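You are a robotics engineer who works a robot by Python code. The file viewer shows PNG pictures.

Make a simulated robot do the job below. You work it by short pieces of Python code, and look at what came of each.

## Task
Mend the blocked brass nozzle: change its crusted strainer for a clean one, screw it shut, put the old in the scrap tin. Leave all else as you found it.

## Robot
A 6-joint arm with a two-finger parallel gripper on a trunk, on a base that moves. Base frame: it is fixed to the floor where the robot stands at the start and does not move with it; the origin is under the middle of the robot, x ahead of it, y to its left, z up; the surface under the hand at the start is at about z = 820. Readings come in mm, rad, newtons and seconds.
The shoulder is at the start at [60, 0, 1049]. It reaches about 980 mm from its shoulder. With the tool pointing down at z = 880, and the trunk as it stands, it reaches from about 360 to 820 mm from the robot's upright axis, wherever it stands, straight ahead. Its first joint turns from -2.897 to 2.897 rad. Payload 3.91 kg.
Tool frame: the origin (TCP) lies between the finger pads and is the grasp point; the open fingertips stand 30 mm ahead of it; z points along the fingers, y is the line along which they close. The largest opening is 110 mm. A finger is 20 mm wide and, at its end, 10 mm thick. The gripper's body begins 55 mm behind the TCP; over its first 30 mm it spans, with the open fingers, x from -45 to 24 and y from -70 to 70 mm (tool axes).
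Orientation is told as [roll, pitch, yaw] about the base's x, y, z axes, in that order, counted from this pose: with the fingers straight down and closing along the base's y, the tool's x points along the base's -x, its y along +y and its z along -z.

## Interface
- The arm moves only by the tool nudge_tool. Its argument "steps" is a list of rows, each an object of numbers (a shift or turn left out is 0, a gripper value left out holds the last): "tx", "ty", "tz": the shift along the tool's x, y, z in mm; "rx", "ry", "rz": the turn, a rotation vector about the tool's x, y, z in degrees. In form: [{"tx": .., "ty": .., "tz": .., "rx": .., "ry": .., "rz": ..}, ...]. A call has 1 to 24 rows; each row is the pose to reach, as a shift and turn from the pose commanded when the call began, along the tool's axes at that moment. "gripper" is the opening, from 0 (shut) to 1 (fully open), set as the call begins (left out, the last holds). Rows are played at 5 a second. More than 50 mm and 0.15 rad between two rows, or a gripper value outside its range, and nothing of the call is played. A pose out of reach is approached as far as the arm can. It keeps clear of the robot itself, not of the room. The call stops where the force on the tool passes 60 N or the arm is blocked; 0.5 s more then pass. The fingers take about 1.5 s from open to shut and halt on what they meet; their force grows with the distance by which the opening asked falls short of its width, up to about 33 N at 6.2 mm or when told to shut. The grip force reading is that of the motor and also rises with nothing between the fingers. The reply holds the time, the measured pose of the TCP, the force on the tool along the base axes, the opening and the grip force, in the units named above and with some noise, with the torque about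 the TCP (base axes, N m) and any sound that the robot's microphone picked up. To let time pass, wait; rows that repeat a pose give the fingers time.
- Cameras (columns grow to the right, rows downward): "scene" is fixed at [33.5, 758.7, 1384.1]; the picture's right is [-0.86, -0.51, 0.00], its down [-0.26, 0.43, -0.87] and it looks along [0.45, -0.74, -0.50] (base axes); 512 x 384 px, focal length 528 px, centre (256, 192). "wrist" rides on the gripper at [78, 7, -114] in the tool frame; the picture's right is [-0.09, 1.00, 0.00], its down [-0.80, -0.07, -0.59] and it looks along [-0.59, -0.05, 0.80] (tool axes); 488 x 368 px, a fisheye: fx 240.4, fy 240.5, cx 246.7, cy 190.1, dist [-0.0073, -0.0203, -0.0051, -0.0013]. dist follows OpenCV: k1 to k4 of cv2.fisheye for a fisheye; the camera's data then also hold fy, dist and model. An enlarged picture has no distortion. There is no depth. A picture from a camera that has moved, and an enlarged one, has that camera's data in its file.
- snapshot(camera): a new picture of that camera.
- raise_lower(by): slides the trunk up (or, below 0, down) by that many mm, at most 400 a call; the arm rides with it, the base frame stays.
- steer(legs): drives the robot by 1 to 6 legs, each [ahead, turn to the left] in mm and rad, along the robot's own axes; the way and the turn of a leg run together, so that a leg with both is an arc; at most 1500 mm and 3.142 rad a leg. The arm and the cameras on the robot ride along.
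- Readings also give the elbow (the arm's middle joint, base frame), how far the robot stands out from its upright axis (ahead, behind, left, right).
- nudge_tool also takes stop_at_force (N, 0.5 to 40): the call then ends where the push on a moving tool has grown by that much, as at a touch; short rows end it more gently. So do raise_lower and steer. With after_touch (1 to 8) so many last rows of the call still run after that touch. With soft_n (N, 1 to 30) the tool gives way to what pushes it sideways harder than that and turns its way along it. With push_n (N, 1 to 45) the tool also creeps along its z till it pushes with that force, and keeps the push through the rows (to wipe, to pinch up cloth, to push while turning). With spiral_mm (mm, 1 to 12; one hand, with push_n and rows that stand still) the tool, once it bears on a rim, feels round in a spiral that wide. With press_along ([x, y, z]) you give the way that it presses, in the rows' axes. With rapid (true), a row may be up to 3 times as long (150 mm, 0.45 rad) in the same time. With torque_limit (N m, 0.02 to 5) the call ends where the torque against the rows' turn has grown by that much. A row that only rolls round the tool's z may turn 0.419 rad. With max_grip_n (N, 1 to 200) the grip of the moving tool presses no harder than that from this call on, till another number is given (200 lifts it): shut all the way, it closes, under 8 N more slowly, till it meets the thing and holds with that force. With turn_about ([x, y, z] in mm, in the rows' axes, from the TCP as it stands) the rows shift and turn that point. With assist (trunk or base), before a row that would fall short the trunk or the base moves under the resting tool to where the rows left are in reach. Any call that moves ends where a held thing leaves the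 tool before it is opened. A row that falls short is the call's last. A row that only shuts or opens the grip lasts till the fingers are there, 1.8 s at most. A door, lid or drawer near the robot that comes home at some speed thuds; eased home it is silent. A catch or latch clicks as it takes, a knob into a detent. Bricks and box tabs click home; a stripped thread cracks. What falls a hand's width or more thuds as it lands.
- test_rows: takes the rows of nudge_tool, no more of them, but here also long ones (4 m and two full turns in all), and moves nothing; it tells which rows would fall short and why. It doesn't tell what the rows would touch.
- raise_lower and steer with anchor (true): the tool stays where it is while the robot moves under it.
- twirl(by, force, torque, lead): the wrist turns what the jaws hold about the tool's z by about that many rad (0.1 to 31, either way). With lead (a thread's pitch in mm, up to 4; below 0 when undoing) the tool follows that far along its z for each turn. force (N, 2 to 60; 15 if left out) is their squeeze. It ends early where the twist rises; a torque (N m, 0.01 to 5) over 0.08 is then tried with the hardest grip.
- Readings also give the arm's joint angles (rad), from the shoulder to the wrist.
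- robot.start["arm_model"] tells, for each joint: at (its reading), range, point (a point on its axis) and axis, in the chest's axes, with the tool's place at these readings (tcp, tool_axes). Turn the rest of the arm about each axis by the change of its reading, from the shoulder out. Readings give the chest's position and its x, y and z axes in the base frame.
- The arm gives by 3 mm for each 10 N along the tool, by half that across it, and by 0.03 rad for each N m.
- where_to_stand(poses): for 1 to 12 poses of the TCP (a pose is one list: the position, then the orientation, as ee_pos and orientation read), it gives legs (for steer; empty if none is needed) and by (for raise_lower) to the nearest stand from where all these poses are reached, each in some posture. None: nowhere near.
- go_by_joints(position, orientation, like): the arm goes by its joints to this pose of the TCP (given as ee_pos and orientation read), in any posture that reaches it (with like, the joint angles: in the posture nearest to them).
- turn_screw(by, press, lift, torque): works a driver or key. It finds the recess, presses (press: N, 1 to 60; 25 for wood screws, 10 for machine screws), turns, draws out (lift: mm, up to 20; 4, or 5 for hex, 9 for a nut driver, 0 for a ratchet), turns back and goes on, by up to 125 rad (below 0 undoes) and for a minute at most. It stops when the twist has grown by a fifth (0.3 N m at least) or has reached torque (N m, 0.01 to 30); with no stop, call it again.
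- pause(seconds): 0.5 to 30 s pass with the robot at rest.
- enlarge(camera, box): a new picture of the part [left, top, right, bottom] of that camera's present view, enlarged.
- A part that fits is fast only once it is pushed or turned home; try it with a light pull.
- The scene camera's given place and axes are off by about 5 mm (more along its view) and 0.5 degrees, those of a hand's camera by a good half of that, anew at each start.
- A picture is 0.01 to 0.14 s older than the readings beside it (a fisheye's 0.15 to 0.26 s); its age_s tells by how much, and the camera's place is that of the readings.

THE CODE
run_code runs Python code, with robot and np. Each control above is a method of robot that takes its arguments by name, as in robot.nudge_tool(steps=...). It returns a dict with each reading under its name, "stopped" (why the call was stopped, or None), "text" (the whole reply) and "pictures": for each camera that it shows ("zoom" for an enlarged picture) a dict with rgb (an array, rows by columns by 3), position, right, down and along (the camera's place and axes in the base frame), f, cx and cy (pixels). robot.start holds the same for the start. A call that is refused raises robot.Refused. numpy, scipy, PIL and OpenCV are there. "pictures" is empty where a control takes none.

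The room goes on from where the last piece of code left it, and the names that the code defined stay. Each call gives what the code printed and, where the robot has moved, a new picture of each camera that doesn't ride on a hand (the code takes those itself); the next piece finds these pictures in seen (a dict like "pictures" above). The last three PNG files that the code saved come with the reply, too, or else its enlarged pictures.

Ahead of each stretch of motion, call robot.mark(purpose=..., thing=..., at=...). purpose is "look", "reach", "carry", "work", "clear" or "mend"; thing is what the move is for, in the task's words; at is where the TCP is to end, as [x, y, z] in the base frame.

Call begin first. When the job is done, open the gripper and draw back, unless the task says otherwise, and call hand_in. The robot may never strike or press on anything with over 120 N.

Request:
begin()

```text
The code runs in /workdir/runs/start0.
time_s: 0.0
ee_pos: [498.6, 21.4, 1102.6]
orientation: [0.001, -0.002, 0.001]
force: [0.8, 1.1, 0.1]
wrist_torque: [0.0, 0.02, 0.0]
width: 109.8
grip_force: 0.0
joint angles: [-0.049, 0.136, 0.0, 1.901, 0.0, 1.105, 0.049]
elbow: [151.0, 7.1, 1441.3]
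trunk travel left (down, up): [-474.0, 136.0]
robot x, y, heading: [-2.4, 3.0, -0.005]
stands out: [544.0, 260.0, 265.0, 263.0]
chest position: [1.0, 0.4, 1050.4]
chest axes: [[1.0, 0.0, -0.0001], [0.0, 1.0, 0.0], [0.0001, 0.0, 1.0]]
at 0 s; pictures: scene
```

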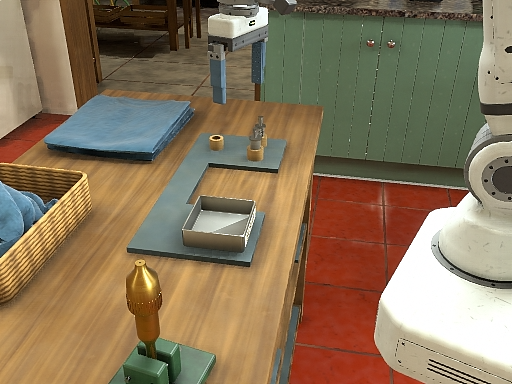

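```python
from PIL import Image
import json
print(robot.start.keys())
print(robot.start["arm_model"])
def sv(p,name):
    Image.fromarray(p['rgb']).save(name)
w=robot.snapshot(camera='wrist')['pictures']['wrist']
print({k:v for k,v in w.items() if k!='rgb'})
sv(w,'w0.png')
z1=robot.enlarge(camera='scene',box=[80,240,240,384])['pictures']['zoom']
print({k:v for k,v in z1.items() if k!='rgb'},z1['rgb'].shape)
sv(z1,'z1.png')
z2=robot.enlarge(camera='scene',box=[195,100,295,180])['pictures']['zoom']
sv(z2,'z2.png')
```

```text
dict_keys(['stopped', 'text', 'time_s', 'ee_pos', 'orientation', 'force', 'wrist_torque', 'width', 'grip_force', 'joint angles', 'elbow', 'trunk travel left (down, up)', 'robot x, y, heading', 'stands out', 'chest position', 'chest axes', 'pictures', 'arm_model'])
{'at': [-0.04957, 0.13579, 0.0, 1.90101, 0.0, 1.10497, 0.04939], 'range': [[-2.86234, 2.86234], [-1.46608, 2.05949], [0.0, 0.0], [0.03491, 2.56563], [-2.86234, 2.86234], [-2.00713, 2.00713], [-3.00197, 3.00197]], 'point': [[59.9, 0.0, -159.8], [59.9, 0.0, 0.2], [76.1, 0.8, 119.1], [151.3, 4.5, 391.4], [273.9, 10.6, 372.0], [498.5, 21.7, 259.0], [498.5, 21.7, 189.0]], 'axis': [[0.0001, 0.0, -1.0], [-0.0495, 0.9988, 0.0], [0.0, 0.0, 0.0], [-0.0495, 0.9988, 0.0], [0.8923, 0.0442, -0.4492], [-0.0495, 0.9988, 0.0], [0.0001, 0.0, -1.0]], 'slides': [False, False, False, False, False, False, False], 'tcp': [498.5, 21.7, 54.0], 'tool_axes': [[-1.0, -0.0001, -0.0001], [-0.0001, 1.0, 0.0], [0.0001, 0.0, -1.0]]}
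{'position': array([ 421.1,   29.1, 1216.1]), 'right': array([ 8.730e-02,  9.962e-01, -1.000e-04]), 'down': array([ 0.8007, -0.0701,  0.595 ]), 'along': array([ 0.5928, -0.052 , -0.8037]), 'f': 240.4, 'cx': 246.7, 'cy': 190.1, 'fy': 240.5, 'dist': array([-0.0073, -0.0203, -0.0051, -0.0013]), 'model': 'fisheye', 'age_s': 0.204}
{'position': array([  33.5,  758.7, 1384.1]), 'right': array([-0.8578, -0.5139,  0.    ]), 'down': array([-0.2568,  0.4287, -0.8662]), 'along': array([ 0.4452, -0.743 , -0.4997]), 'f': 1406.7, 'cx': 512.0, 'cy': -128.0, 'age_s': 0.116} (384, 512, 3)
at 0 s; pictures: w0.png, z1.png, z2.png
```

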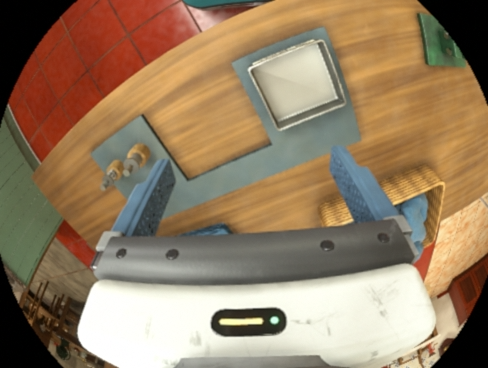

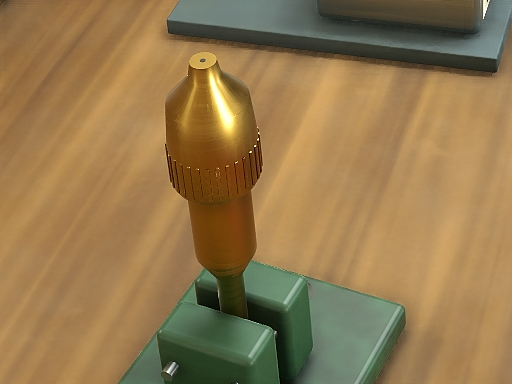

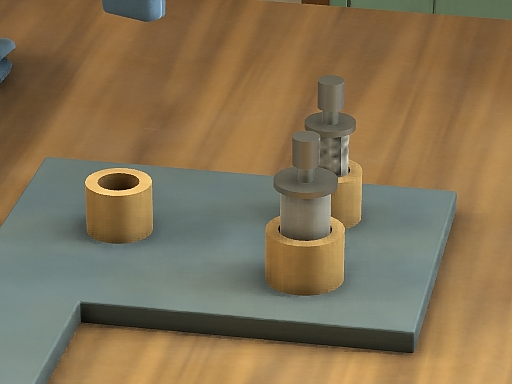

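```python
S=robot.start['pictures']['scene']
z3=robot.enlarge(camera='scene',box=[218,108,303,172])['pictures']['zoom']
Image.fromarray(z3['rgb']).resize((1024,768),Image.LANCZOS).save('z3.png')
z4=robot.enlarge(camera='wrist',box=[80,125,170,200])['pictures']['zoom']
print({k:v for k,v in z4.items() if k!='rgb'},z4['rgb'].shape)
Image.fromarray(z4['rgb']).resize((976,736),Image.LANCZOS).save('z4.png')
z5=robot.enlarge(camera='scene',box=[100,252,185,316])['pictures']['zoom']
Image.fromarray(z5['rgb']).resize((1024,768),Image.LANCZOS).save('z5.png')
for z in (z3,z5):print({k:v for k,v in z.items() if k!='rgb'})
```

```text
{'position': array([ 421.1,   29.1, 1216.1]), 'right': array([ 8.730e-02,  9.962e-01, -1.000e-04]), 'down': array([ 0.8007, -0.0701,  0.595 ]), 'along': array([ 0.5928, -0.052 , -0.8037]), 'f': 898.9, 'cx': 785.1, 'cy': 374.4, 'age_s': 0.204} (488, 488, 3)
{'position': array([  33.5,  758.7, 1384.1]), 'right': array([-0.8578, -0.5139,  0.    ]), 'down': array([-0.2568,  0.4287, -0.8662]), 'along': array([ 0.4452, -0.743 , -0.4997]), 'f': 3165.1, 'cx': 229.0, 'cy': 504.0, 'age_s': 0.116}
{'position': array([  33.5,  758.7, 1384.1]), 'right': array([-0.8578, -0.5139,  0.    ]), 'down': array([-0.2568,  0.4287, -0.8662]), 'along': array([ 0.4452, -0.743 , -0.4997]), 'f': 3165.1, 'cx': 937.0, 'cy': -360.0, 'age_s': 0.116}
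at 0 s; pictures: z3.png, z4.png, z5.png
```

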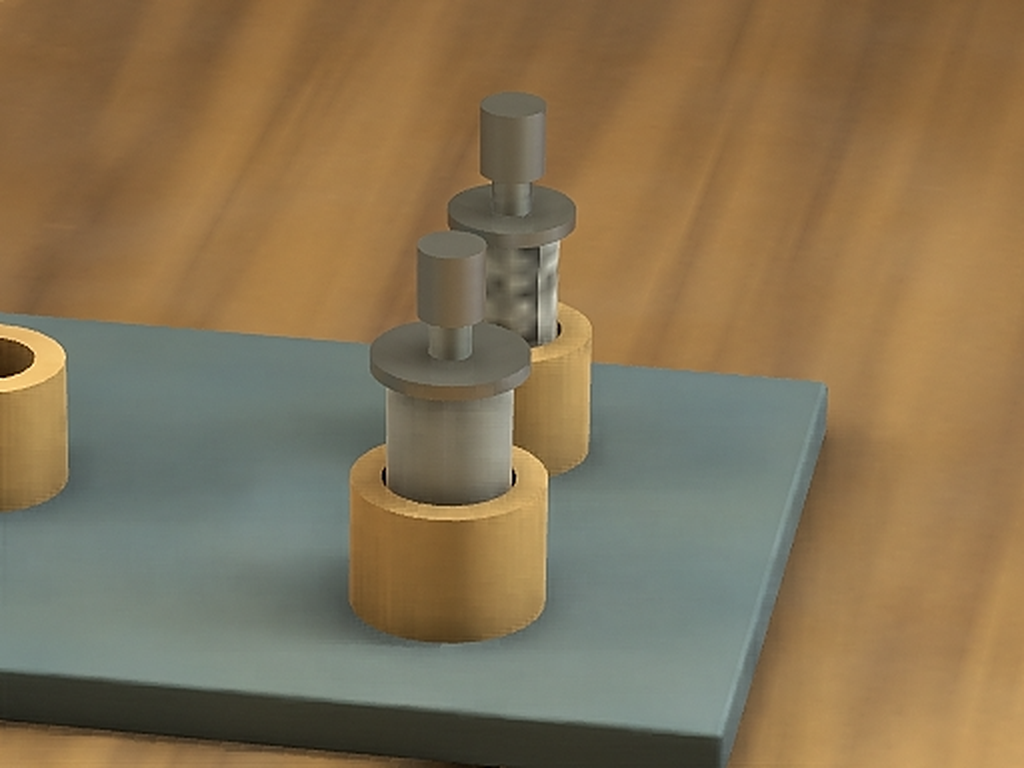

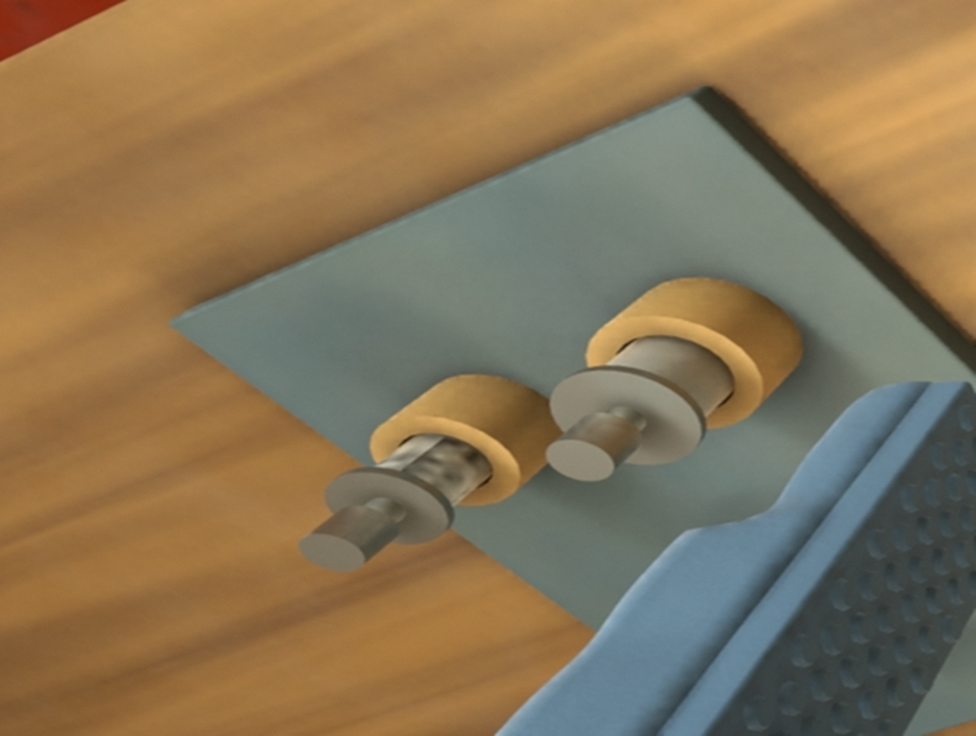

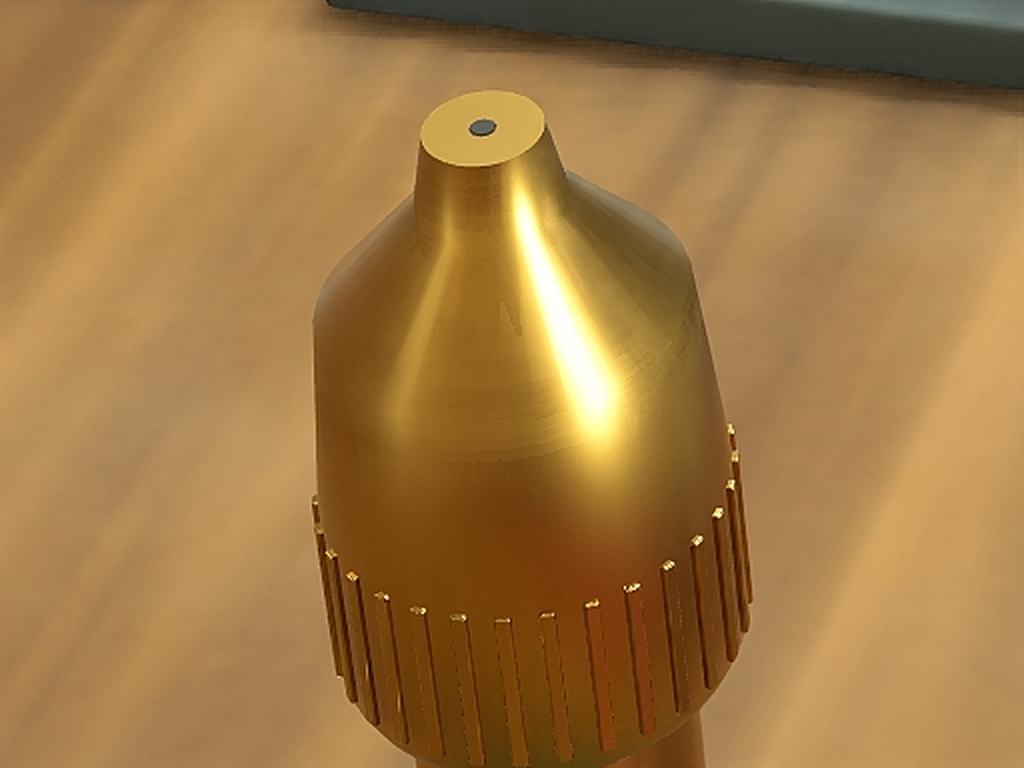

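```python
import cv2
from scipy.spatial.transform import Rotation as Rot
def ray(p,u,v):
    if p.get('model')=='fisheye':
        K=np.array([[p['f'],0,p['cx']],[0,p['fy'],p['cy']],[0,0,1]])
        x,y=cv2.fisheye.undistortPoints(np.array([[[u,v]]],float),K,np.array(p['dist']))[0,0]
    else:
        x=(u-p['cx'])/p['f'];y=(v-p['cy'])/p['f']
    d=np.array(p['right'])*x+np.array(p['down'])*y+np.array(p['along'])
    return np.array(p['position'],float),d/np.linalg.norm(d)
def onz(p,u,v,z):
    o,d=ray(p,u,v);return o+d*(z-o[2])/d[2]
def tri(*rs):
    A=np.zeros((3,3));b=np.zeros(3)
    for o,d in rs:
        M=np.eye(3)-np.outer(d,d);A+=M;b+=M@o
    x=np.linalg.solve(A,b)
    return x.round(1),[round(float(np.linalg.norm(np.cross(x-o,d))),2) for o,d in rs]
def proj(p,X):
    d=np.array(X,float)-p['position']
    c=np.array([d@p['right'],d@p['down'],d@p['along']])
    if p.get('model')=='fisheye':
        K=np.array([[p['f'],0,p['cx']],[0,p['fy'],p['cy']],[0,0,1]])
        return cv2.fisheye.distortPoints(np.array([[c[:2]/c[2]]]),K,np.array(p['dist']))[0,0]
    return np.array([p['cx']+p['f']*c[0]/c[2],p['cy']+p['f']*c[1]/c[2]])
sy=488/736
print('near knob top',tri(ray(z3,451/2,245/2),ray(z4,580/2,460*sy)))
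print('far knob top',tri(ray(z3,513/2,105/2),ray(z4,332/2,552*sy)))
print('mat corner',tri(ray(z3,826/2,384/2),ray(z4,172/2,322*sy)))
print('mat corner2',tri(ray(z3,722/2,738/2),ray(z4,694/2,95*sy)))
for z in (940,960,980,1000): print(onz(z5,482/2,128/2,z))
a=robot.enlarge(camera='wrist',box=[400,0,488,88])['pictures']['zoom']
Image.fromarray(a['rgb']).resize((976,976),Image.LANCZOS).save('a.png')
b=robot.enlarge(camera='wrist',box=[230,20,370,150])['pictures']['zoom']
sv(b,'b.png')
c=robot.enlarge(camera='scene',box=[110,170,280,280])['pictures']['zoom']
sv(c,'c.png')
```

```text
near knob top (array([ 593.9, -179.6,  917.1]), [2.89, 2.89])
far knob top (array([ 616.5, -240.5,  919.4]), [2.82, 2.82])
mat corner (array([ 577.9, -300.6,  846.3]), [2.04, 2.04])
mat corner2 (array([ 524.4, -160.2,  841.5]), [2.33, 2.33])
[465.83679296 345.73766158 940.        ]
[446.36654784 364.33538004 960.        ]
[426.89630271 382.9330985  980.        ]
[ 407.42605759  401.53081696 1000.        ]
at 0 s; pictures: a.png, b.png, c.png
```

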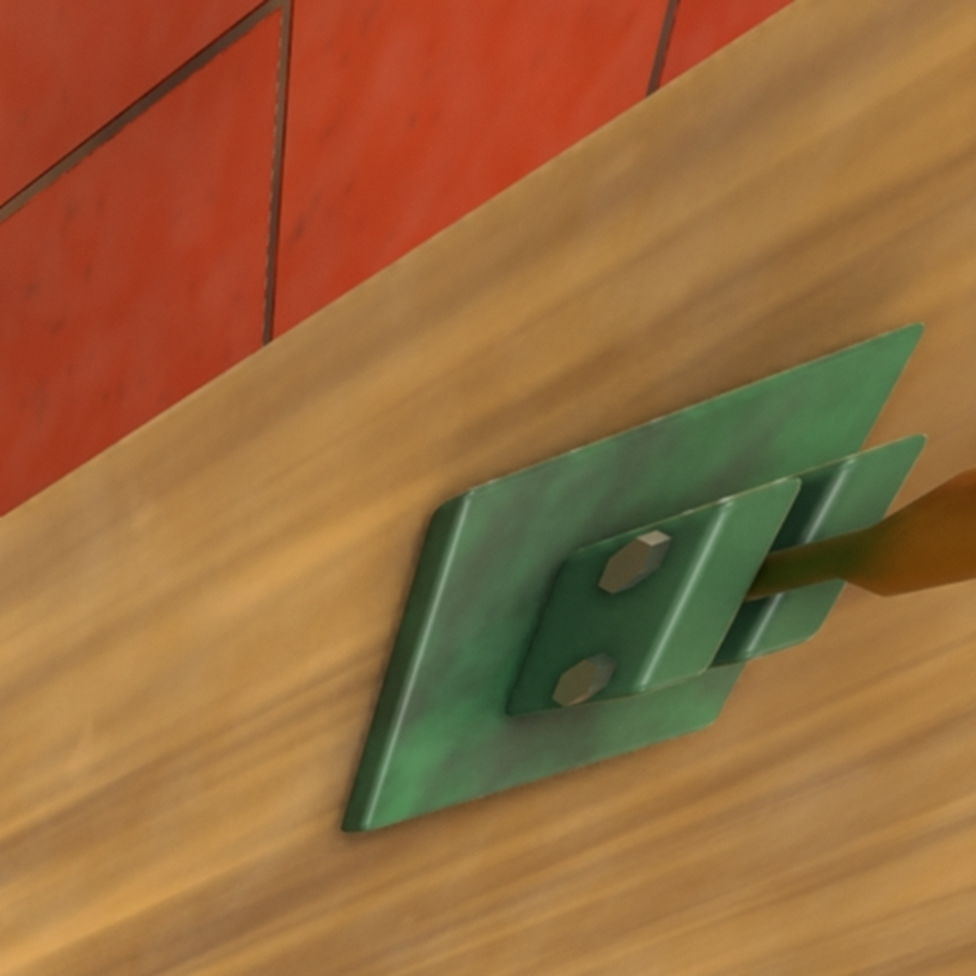

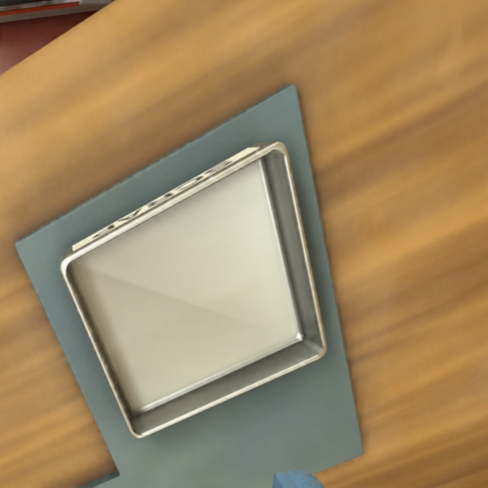

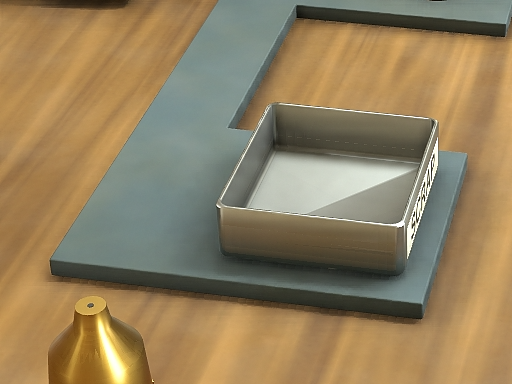

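```python
print('vise base corner',tri(ray(z1,403,307),ray(a,458/2,495/2)))
print('vise base corner far',tri(ray(z1,252,262),ray(a,362/2,828/2)))
print('vise jaw corner',tri(ray(z1,304,279),ray(a,722/2,500/2)))
print('tin corners')
for (u,v),(u2,v2) in [((437,120),(63,261)),((273,104),(135,437)),((219,206),(325,354)),((404,224),(285,144))]:
    print(tri(ray(c,u,v),ray(b,u2,v2)))
print('mat')
for (u,v),(u2,v2) in [((467,153),(16,243)),((423,304),(294,85)),((50,260),(362,454)),((228,127),(118,472))]:
    print(tri(ray(c,u,v),ray(b,u2,v2)))
# nozzle axis: intersection of vertical planes
def vplane(r):
    o,d=r;n=np.array([-d[1],d[0]]);n/=np.linalg.norm(n);return n,n@o[:2]
def vaxis(*rs):
    N=[vplane(r) for r in rs]
    return np.linalg.lstsq(np.array([n for n,_ in N]),np.array([k for _,k in N]),rcond=None)[0]
ax=vaxis(ray(z5,241,64),ray(a,840/2,558/2));print(ax)
print(vaxis(ray(z5,241,64),ray(a,970/2,526/2)))
print(vaxis(ray(z1,232,295),ray(a,840/2,558/2)))
def zat(r,xy):
    o,d=r;t=((np.array(xy)-o[:2])@d[:2])/(d[:2]@d[:2]);return (o+t*d).round(1),round(t,1)
print('tip',zat(ray(z5,241,64),ax))
print('knurl top centre',zat(ray(z5,523/2,462/2),ax))
print('knurl bottom centre',zat(ray(z5,543/2,625/2),ax))
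```

```text
vise base corner (array([338.5, 349.3, 835.2]), [4.18, 4.18])
vise base corner far (array([435.1, 366.3, 834.7]), [5.48, 5.48])
vise jaw corner (array([359.1, 397.5, 886.3]), [4.4, 4.4])
tin corners
(array([468.2,  30.2, 874.5]), [3.22, 3.22])
(array([567.8,  66.6, 873.3]), [3.34, 3.34])
(array([527.7, 174.6, 872.2]), [2.91, 2.91])
(array([427.8, 136.8, 873.9]), [1.5, 1.5])
mat
(array([461.4,   4.5, 838.8]), [2.96, 2.96])
(array([405.9, 150.5, 835.3]), [2.55, 2.55])
(array([610.9, 229. , 835.6]), [4.35, 4.35])
(array([609.8,  59. , 838. ]), [5.56, 5.56])
[374.83397178 432.66234264]
[375.1190104  432.39007755]
[374.60716105 434.64073318]
tip (array([ 374.8,  432.7, 1033.5]), np.float64(588.0))
knurl top centre (array([375.1, 433. , 994.7]), np.float64(611.9))
knurl bottom centre (array([375.3, 433.1, 974.8]), np.float64(624.8))
at 0 s; pictures: none, as the robot has not moved
```

```python
def zoom(cam,box,name=None,scale=2):
    p=robot.enlarge(camera=cam,box=[int(round(x)) for x in box])['pictures']['zoom']
    if name:
        im=Image.fromarray(p['rgb']);im.resize((im.width*scale,im.height*scale),Image.LANCZOS).save(name)
    return p
f0=zoom('scene',[190,30,296,110],'f0.png')
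f1=zoom('wrist',[100,50,400,350],'f1.png')
for s in (1,-1):
    for x in (-10,10):
        for y in (55,65):
            X=np.array([498.6+x,21.4+s*y,1072.6])
            print(X,(proj(f0,X)*2).round(),(proj(f1,X)*2).round())
print({k:v for k,v in f1.items() if k!='rgb'})
```

```text
[ 488.6   76.4 1072.6] [404. 738.] [653. 321.]
[ 488.6   86.4 1072.6] [372. 757.] [688. 318.]
[ 508.6   76.4 1072.6] [307. 717.] [645. 380.]
[ 508.6   86.4 1072.6] [274. 735.] [678. 378.]
[ 488.6  -33.6 1072.6] [727. 557.] [284. 350.]
[ 488.6  -43.6 1072.6] [753. 542.] [252. 353.]
[ 508.6  -33.6 1072.6] [635. 539.] [302. 406.]
[ 508.6  -43.6 1072.6] [662. 524.] [272. 408.]
{'position': array([ 421.1,   29.1, 1216.1]), 'right': array([ 8.730e-02,  9.962e-01, -1.000e-04]), 'down': array([ 0.8007, -0.0701,  0.595 ]), 'along': array([ 0.5928, -0.052 , -0.8037]), 'f': 262.3, 'cx': 235.5, 'cy': 219.7, 'age_s': 0.204}
at 0 s; pictures: f0.png, f1.png
```

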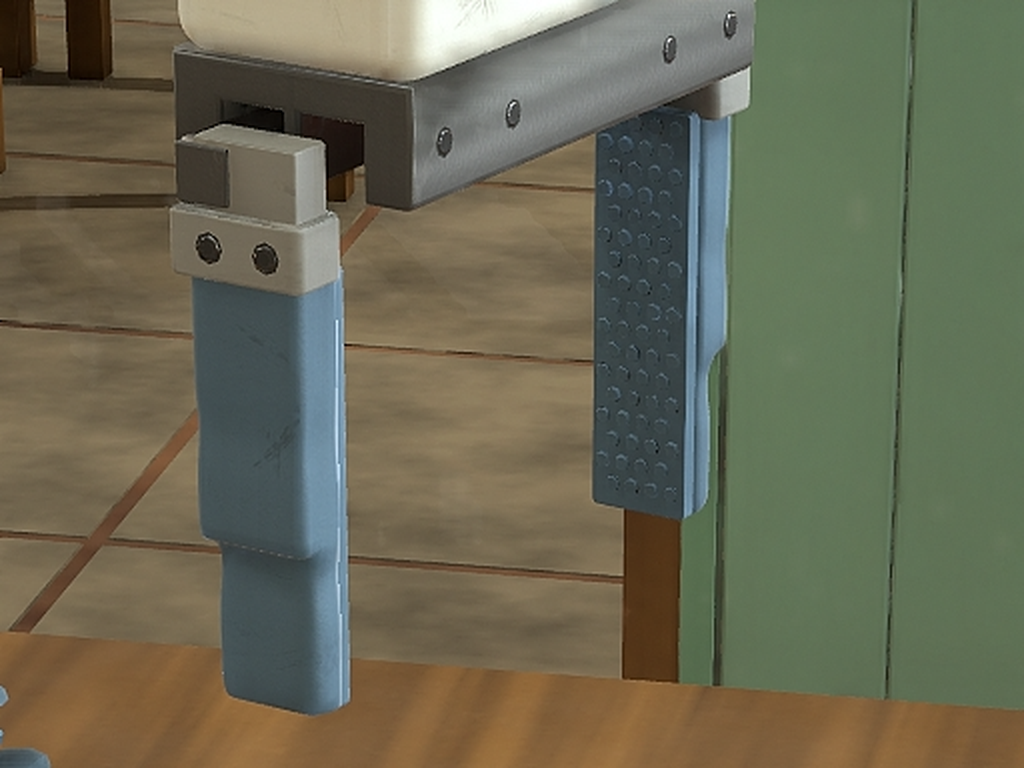

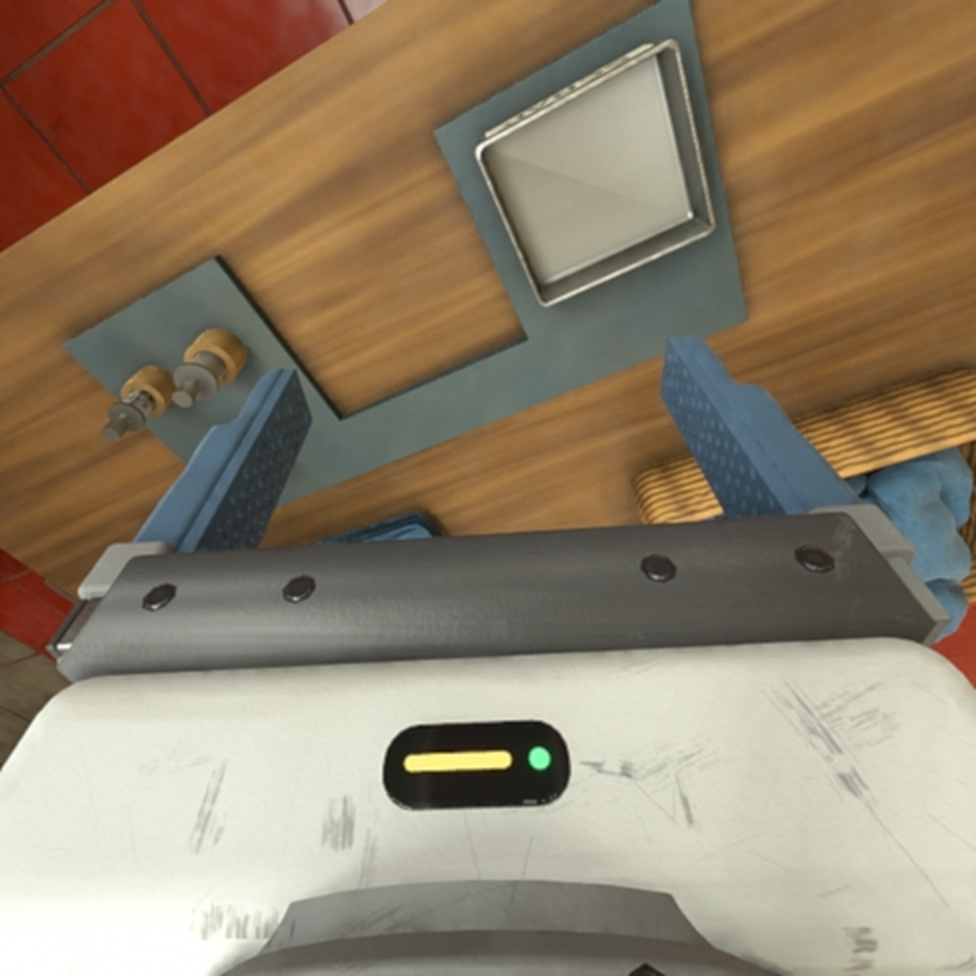

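```python
for i in range(3):
    r=robot.snapshot(camera='wrist');print(r.keys(),r['text'][:300]);p=r['pictures']['wrist'];print(p['position'],p['along'],p['right'])
fl=zoom('wrist',[125,130,205,210],'fl.png')
fr=zoom('wrist',[300,120,380,200],'fr.png')
ft=zoom('scene',[198,52,283,116],'ft.png')
```

```text
dict_keys(['stopped', 'text', 'taken', 'pictures']) taken
[ 421.1   29.1 1216.1] [ 0.5928 -0.052  -0.8037] [ 8.730e-02  9.962e-01 -1.000e-04]
dict_keys(['stopped', 'text', 'taken', 'pictures']) taken
[ 421.1   29.1 1216.1] [ 0.5928 -0.052  -0.8037] [ 8.730e-02  9.962e-01 -1.000e-04]
dict_keys(['stopped', 'text', 'taken', 'pictures']) taken
[ 421.1   29.1 1216.1] [ 0.5928 -0.052  -0.8037] [ 8.730e-02  9.962e-01 -1.000e-04]
at 0 s; pictures: fl.png, fr.png, ft.png
```

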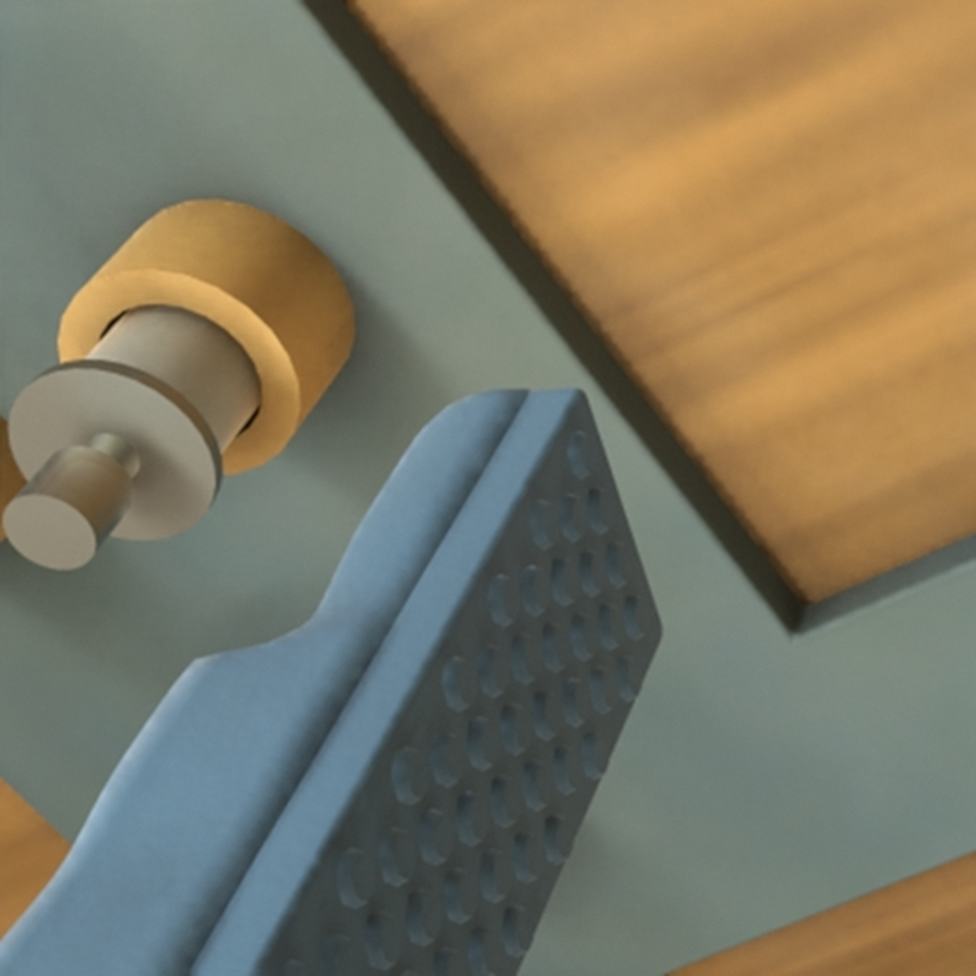

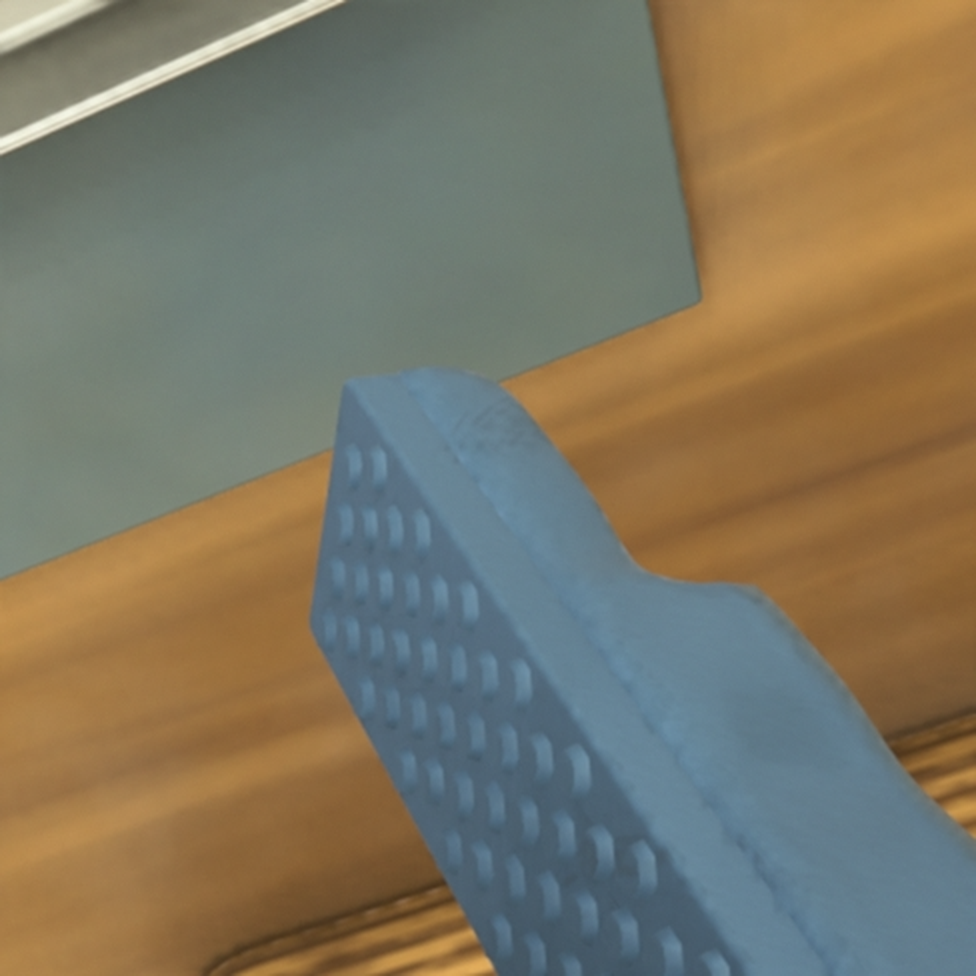

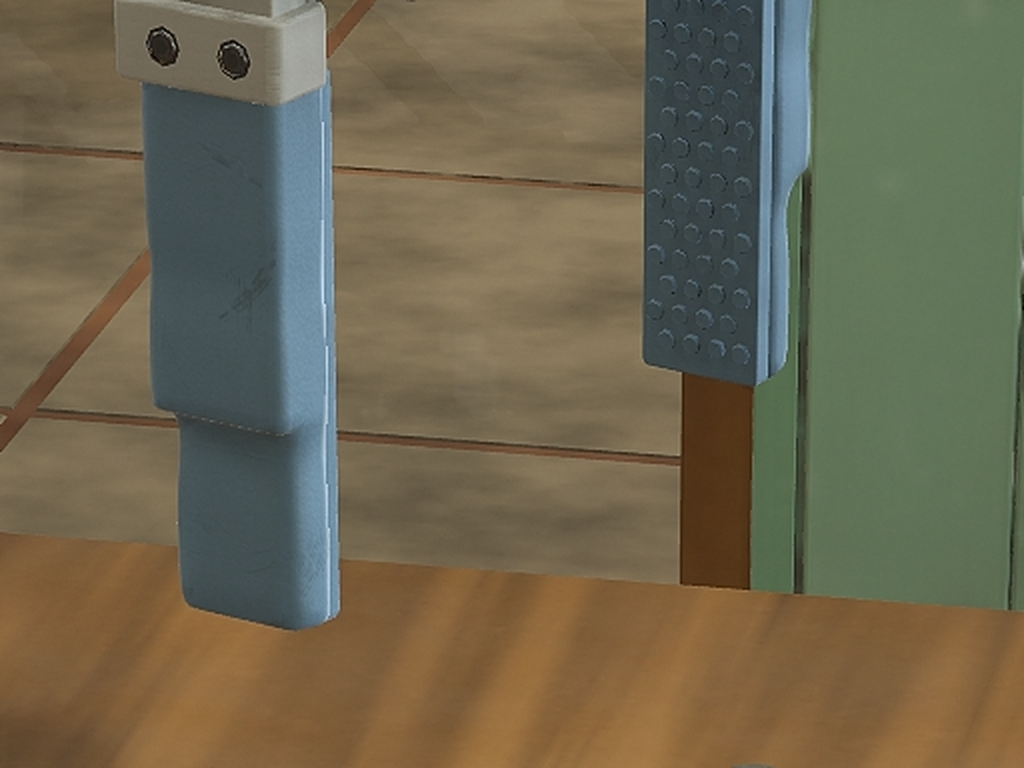

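```python
from scipy.optimize import least_squares
R0=np.diag([-1.,1,-1])
def camR(p):
    M=np.array([p['right'],p['down'],p['along']]).T
    U,_,Vt=np.linalg.svd(M);return U@Vt
Rtc=R0.T@camR(w); ttc=np.array([77.7,7.2,-113.8])
def iswrist(p): return np.linalg.norm(np.array(p['position'])-S['position'])>1
def toolpose(p):
    R=camR(p)@Rtc.T;return np.array(p['position'])-R@ttc,R
CAL=np.zeros(12)
def cor(p,cal=None):
    cal=CAL if cal is None else cal
    k=cal[:6] if iswrist(p) else cal[6:12]
    R=camR(p);q={kk:v for kk,v in p.items()}
    q['position']=np.array(p['position'])+R@k[:3]
    R=R@Rot.from_rotvec(np.radians(k[3:])).as_matrix()
    q['right'],q['down'],q['along']=R.T
    return q
T0=toolpose(w);print(T0)
def tp(T,x): return T[0]+T[1]@np.array(x,float)
known=[(fl,583/2,387/2,tp(T0,[10,-55,30])),(fl,664/2,632/2,tp(T0,[-10,-55,30])),(fr,345/2,381/2,tp(T0,[10,55,30])),(fr,310/2,630/2,tp(T0,[-10,55,30])),
 (ft,644/2,364/2,tp(T0,[-10,-55,30])),(ft,757/2,386/2,tp(T0,[10,-55,30])),(ft,341/2,613/2,tp(T0,[10,55,30]))]
feat={'knobA':[(z3,451/2,245/2),(z4,580/2,460*sy)],'knobB':[(z3,513/2,105/2),(z4,332/2,552*sy)],
'm1':[(z3,826/2,384/2),(z4,172/2,322*sy)],'m2':[(z3,722/2,738/2),(z4,694/2,95*sy)],
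'm3':[(c,467,153),(b,16,243)],'m4':[(c,423,304),(b,294,85)],'m5':[(c,50,260),(fr,702/2,301/2)],'m6':[(c,297,6),(fl,792/2,635/2)],
'v1':[(z1,403,307),(a,458/2,495/2)],'v3':[(z1,304,279),(a,722/2,500/2)]}
def perp(p,u,v,X,cal):
    q=cor(p,cal);o,d=ray(q,u,v);e=X-o;t=e@d;e=e-t*d
    return np.array([e@q['right'],e@np.cross(d,q['right'])]),t
def solve(show=True):
    global CAL,PT
    names=list(feat)
    x0=np.concatenate([CAL]+[tri(*[ray(cor(p),u,v) for p,u,v in feat[n]])[0] for n in names])
    pri=np.array([3,3,4,.3,.3,.3,5,5,8,.5,.5,.5])
    def res(x):
        r=[x[:12]/pri]
        for p,u,v,X in known:
            e,t=perp(p,u,v,X,x[:12]);r.append(e/0.4)
        for i,n in enumerate(names):
            for p,u,v in feat[n]:
                e,t=perp(p,u,v,x[12+3*i:15+3*i],x[:12]);r.append(e/(1.5 if n[0]=='v' else 0.15+1.0*t/p['f']))
        return np.concatenate(r)
    s=least_squares(res,x0,loss='soft_l1');CAL=s.x[:12];PT={n:s.x[12+3*i:15+3*i] for i,n in enumerate(names)}
    if show:
        print('CAL',CAL.round(2),'cost',round(s.cost,1))
        print([perp(p,u,v,X,CAL)[0].round(1).tolist() for p,u,v,X in known])
        for n in names: print(n,PT[n].round(1),[perp(p,u,v,PT[n],CAL)[0].round(1).tolist() for p,u,v in feat[n]])
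solve()
def cr(p,u,v,s=2): return ray(cor(p),u/s,v/s)
ax=vaxis(cr(z5,482,128),cr(a,840,558));print(ax,zat(cr(z5,482,128),ax))
```

```text
(array([ 498.8,   21.9, 1102.3]), array([[-1.00000000e+00,  2.60275307e-16,  3.66918850e-16],
       [-2.60275307e-16,  1.00000000e+00, -2.18010639e-16],
       [ 3.66918850e-16,  2.18010639e-16, -1.00000000e+00]]))
CAL [-3.04 -5.33  1.38 -0.11 -0.09 -0.    5.77 -0.53 10.94 -0.33  0.22 -0.52] cost 7.3
[[-0.0, -0.5], [0.1, 0.2], [-0.0, -0.4], [-0.2, 0.3], [-0.4, -0.1], [0.0, 0.1], [0.2, -0.1]]
knobA [ 591.7 -188.3  906.8] [[0.1, 0.0], [0.1, 0.2]]
knobB [ 616.2 -252.4  907.3] [[0.1, 0.0], [0.2, 0.2]]
m1 [ 576.5 -313.5  833.5] [[-0.1, 0.0], [-0.1, -0.1]]
m2 [ 520.3 -167.4  832.5] [[-0.2, -0.0], [-0.2, -0.2]]
m3 [ 4.560e+02 -2.000e-01  8.327e+02] [[0.1, 0.0], [0.0, 0.1]]
m4 [400.2 145.7 830.9] [[-0.4, -0.1], [-0.3, -0.5]]
m5 [603.5 224.3 831.4] [[0.1, 0.1], [0.0, 0.1]]
m6 [ 668.6 -112.2  831.4] [[0.3, 0.1], [0.0, 0.1]]
v1 [333.5 343.1 831.8] [[0.7, 0.1], [0.5, 0.6]]
v3 [354.4 390.9 882.7] [[0.8, 0.2], [0.8, 0.9]]
[373.13256524 419.90810068] (array([ 373.1,  419.9, 1022.7]), np.float64(591.2))
at 0 s; pictures: none, as the robot has not moved
```

```python
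def Ryaw(deg): return Rot.from_euler('z',deg,degrees=True).as_matrix()@R0
def now():
    return toolpose(robot.snapshot(camera='wrist')['pictures']['wrist'])
def row(T,P,R):
    t=T[1].T@(np.array(P,float)-T[0]);r=np.degrees(Rot.from_matrix(T[1].T@R).as_rotvec())
    return dict(zip(('tx','ty','tz','rx','ry','rz'),[round(float(x),3) for x in (*t,*r)]))
def path_rows(T,way,R1,step=42,blend=40,n=None,rstep=0.125):
    pts=[T[0]]+[np.array(x,float) for x in way];dense=[pts[0]]
    for i in range(1,len(pts)-1):
        p0,p1,p2=pts[i-1:i+2];l0=np.linalg.norm(p1-p0);l1=np.linalg.norm(p2-p1)
        A=p1+(p0-p1)/l0*min(blend,l0/2);B=p1+(p2-p1)/l1*min(blend,l1/2)
        for s in np.linspace(0,1,12): dense.append((1-s)**2*A+2*s*(1-s)*p1+s*s*B)
    dense.append(pts[-1]);dense=np.array(dense)
    L=np.concatenate([[0],np.cumsum(np.linalg.norm(np.diff(dense,axis=0),axis=1))])
    rv=Rot.from_matrix(T[1].T@R1).as_rotvec()
    def prof(n):
        v=np.array([min(1,(i+1)/3,(n-i)/3) for i in range(n)]);return v/v.sum()
    if n is None:
        n=1
        while prof(n).max()*L[-1]>step or prof(n).max()*np.linalg.norm(rv)>rstep: n+=1
    assert n<=24,n
    out=[]
    for s in np.cumsum(prof(n)):
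        P=[np.interp(s*L[-1],L,dense[:,k]) for k in range(3)]
        out.append(row(T,P,T[1]@Rot.from_rotvec(rv*s).as_matrix()))
    return out
def rep(r):
    print({k:r[k] for k in r if k in('stopped','time_s','ee_pos','orientation','force','wrist_torque','width','grip_force','joint angles')})
    extra=[l for l in r['text'].split('\n') if not l.startswith(('time_s','ee_pos','orientation','force:','wrist_torque','width','grip_force','joint angles','elbow','trunk','robot x','stands','chest'))]
    print('  ',extra)
    T=now();print('   cam pose',T[0].round(2),Rot.from_matrix(T[1]@R0.T).as_euler('xyz',degrees=True).round(2));return T
def go(way,yaw,step=42,blend=40,n=None,**kw):
    T=now();R1=Ryaw(yaw) if np.isscalar(yaw) else yaw
    r=robot.nudge_tool(steps=path_rows(T,way,R1,step,blend,n),**kw);rep(r);return r
rows=path_rows(now(),[[400,330,1102],[373,420,1080]],Ryaw(45),blend=80)
print(len(rows),robot.test_rows(steps=rows)['text'])
robot.mark(purpose='reach',thing='brass nozzle cap',at=[373,420,1080])
r=go([[400,330,1102],[373,420,1080]],45,blend=80,gripper=0.56)
T1=now();W1=r['width']
w1=robot.snapshot(camera='wrist')['pictures']['wrist'];Image.fromarray(w1['rgb']).resize((976,736),Image.LANCZOS).save('w1.png')
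def zat3(cam,X,half,name,scale=2):
    p=cor(robot.snapshot(camera=cam)['pictures'][cam]);u,v=proj(p,X)
    hv=half*(0.75 if cam=='scene' else 1);H,Wd=p['rgb'].shape[:2]
    u=min(max(u,half),Wd-half);v=min(max(v,hv),H-hv)
    return zoom(cam,[u-half,v-hv,u+half,v+hv],name,scale)
n1=zat3('wrist',[373,420,1015],60,'n1.png')
s1=zat3('scene',[373,420,1040],55,'s1.png')
```

```text
12 every row is in reach
{'stopped': None, 'time_s': 2.9, 'ee_pos': [372.6, 420.8, 1081.3], 'orientation': [-0.003, 0.001, 0.785], 'force': [-0.2, -0.2, 0.0], 'wrist_torque': [-0.01, -0.02, -0.02], 'width': 61.4, 'grip_force': 0.2, 'joint angles': [-0.932, 0.353, 0.0, 1.665, -0.003, 1.126, 0.147]}
   ["joints allow a turn about the tool's z of: [2.793, -3.142]"]
   cam pose [ 372.68  418.46 1081.92] [-0.2   0.22 44.91]
at 3 s; pictures: scene, w1.png, n1.png, s1.png
```

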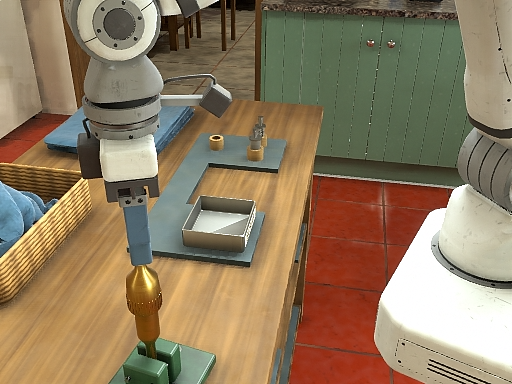

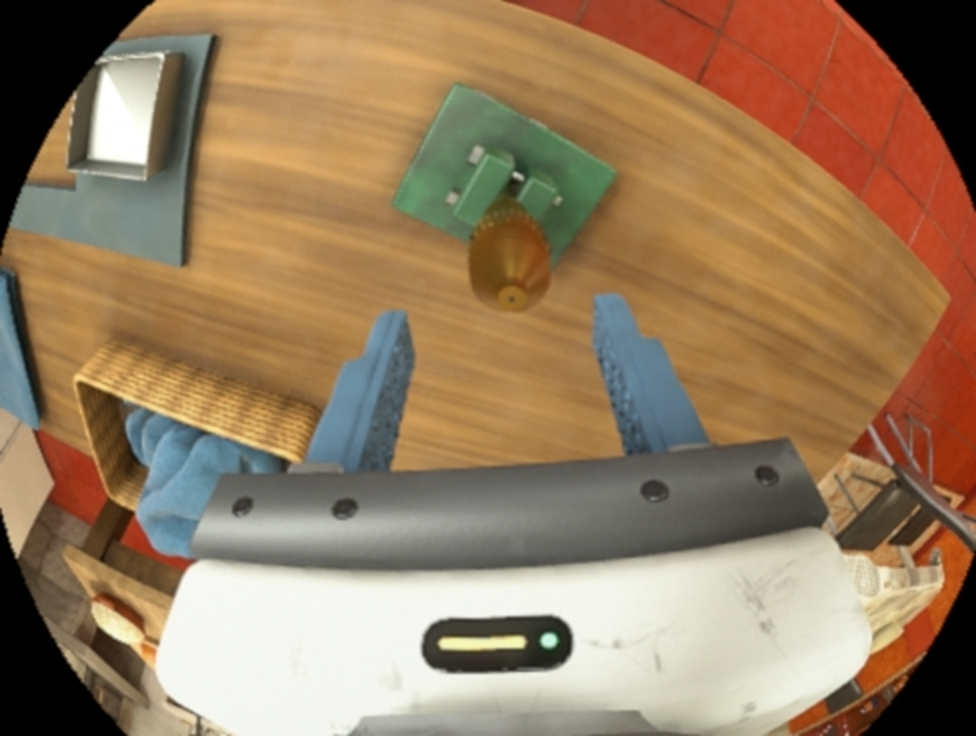

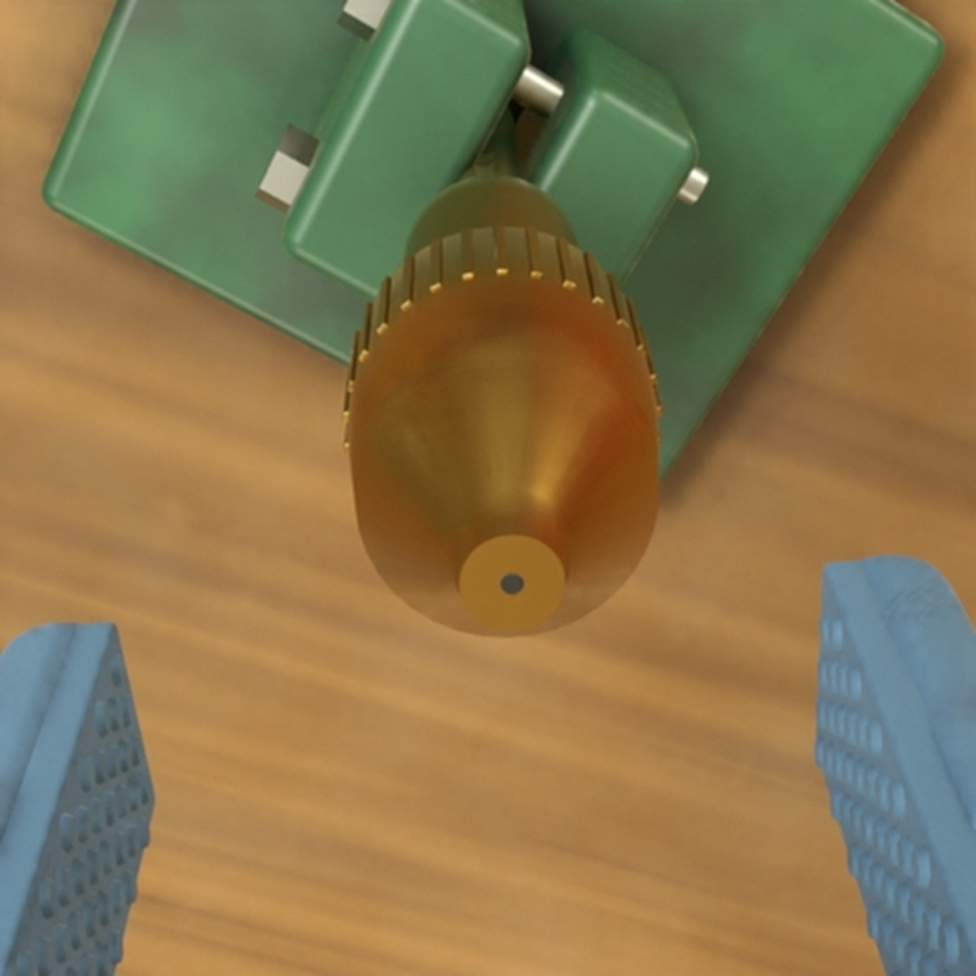

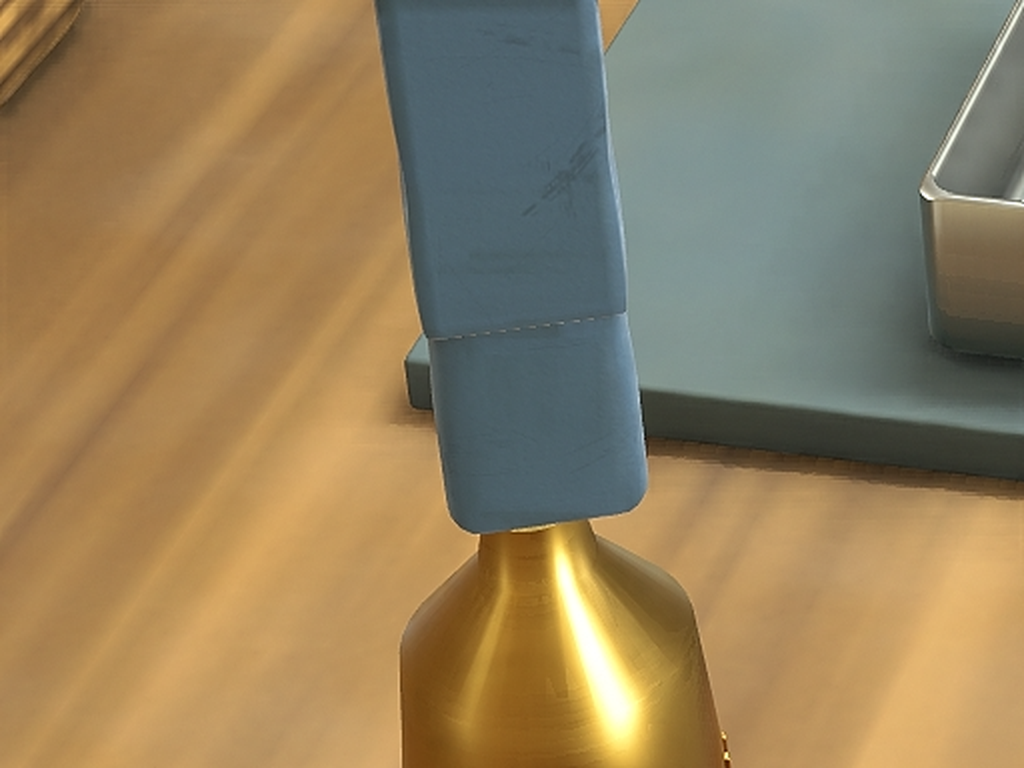

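```python
T1=now();print(T1[0],Rot.from_matrix(T1[1]@R0.T).as_euler('xyz',degrees=True).round(2))
print(toolpose(n1)[0],toolpose(w1)[0])
n1b=zat3('wrist',[373,420,1015],60,'n1.png')
m1z=zoom('wrist',[20,10,150,140],'m1z.png')
s1=zat3('scene',[373,420,1085],80,'s1.png')
```

```text
[ 372.6792355   418.45982406 1081.92385367] [-0.2   0.22 44.91]
[ 372.6792355   418.45982406 1081.92385367] [ 372.6792355   418.45982406 1081.92385367]
at 3 s; pictures: n1.png, m1z.png, s1.png
```

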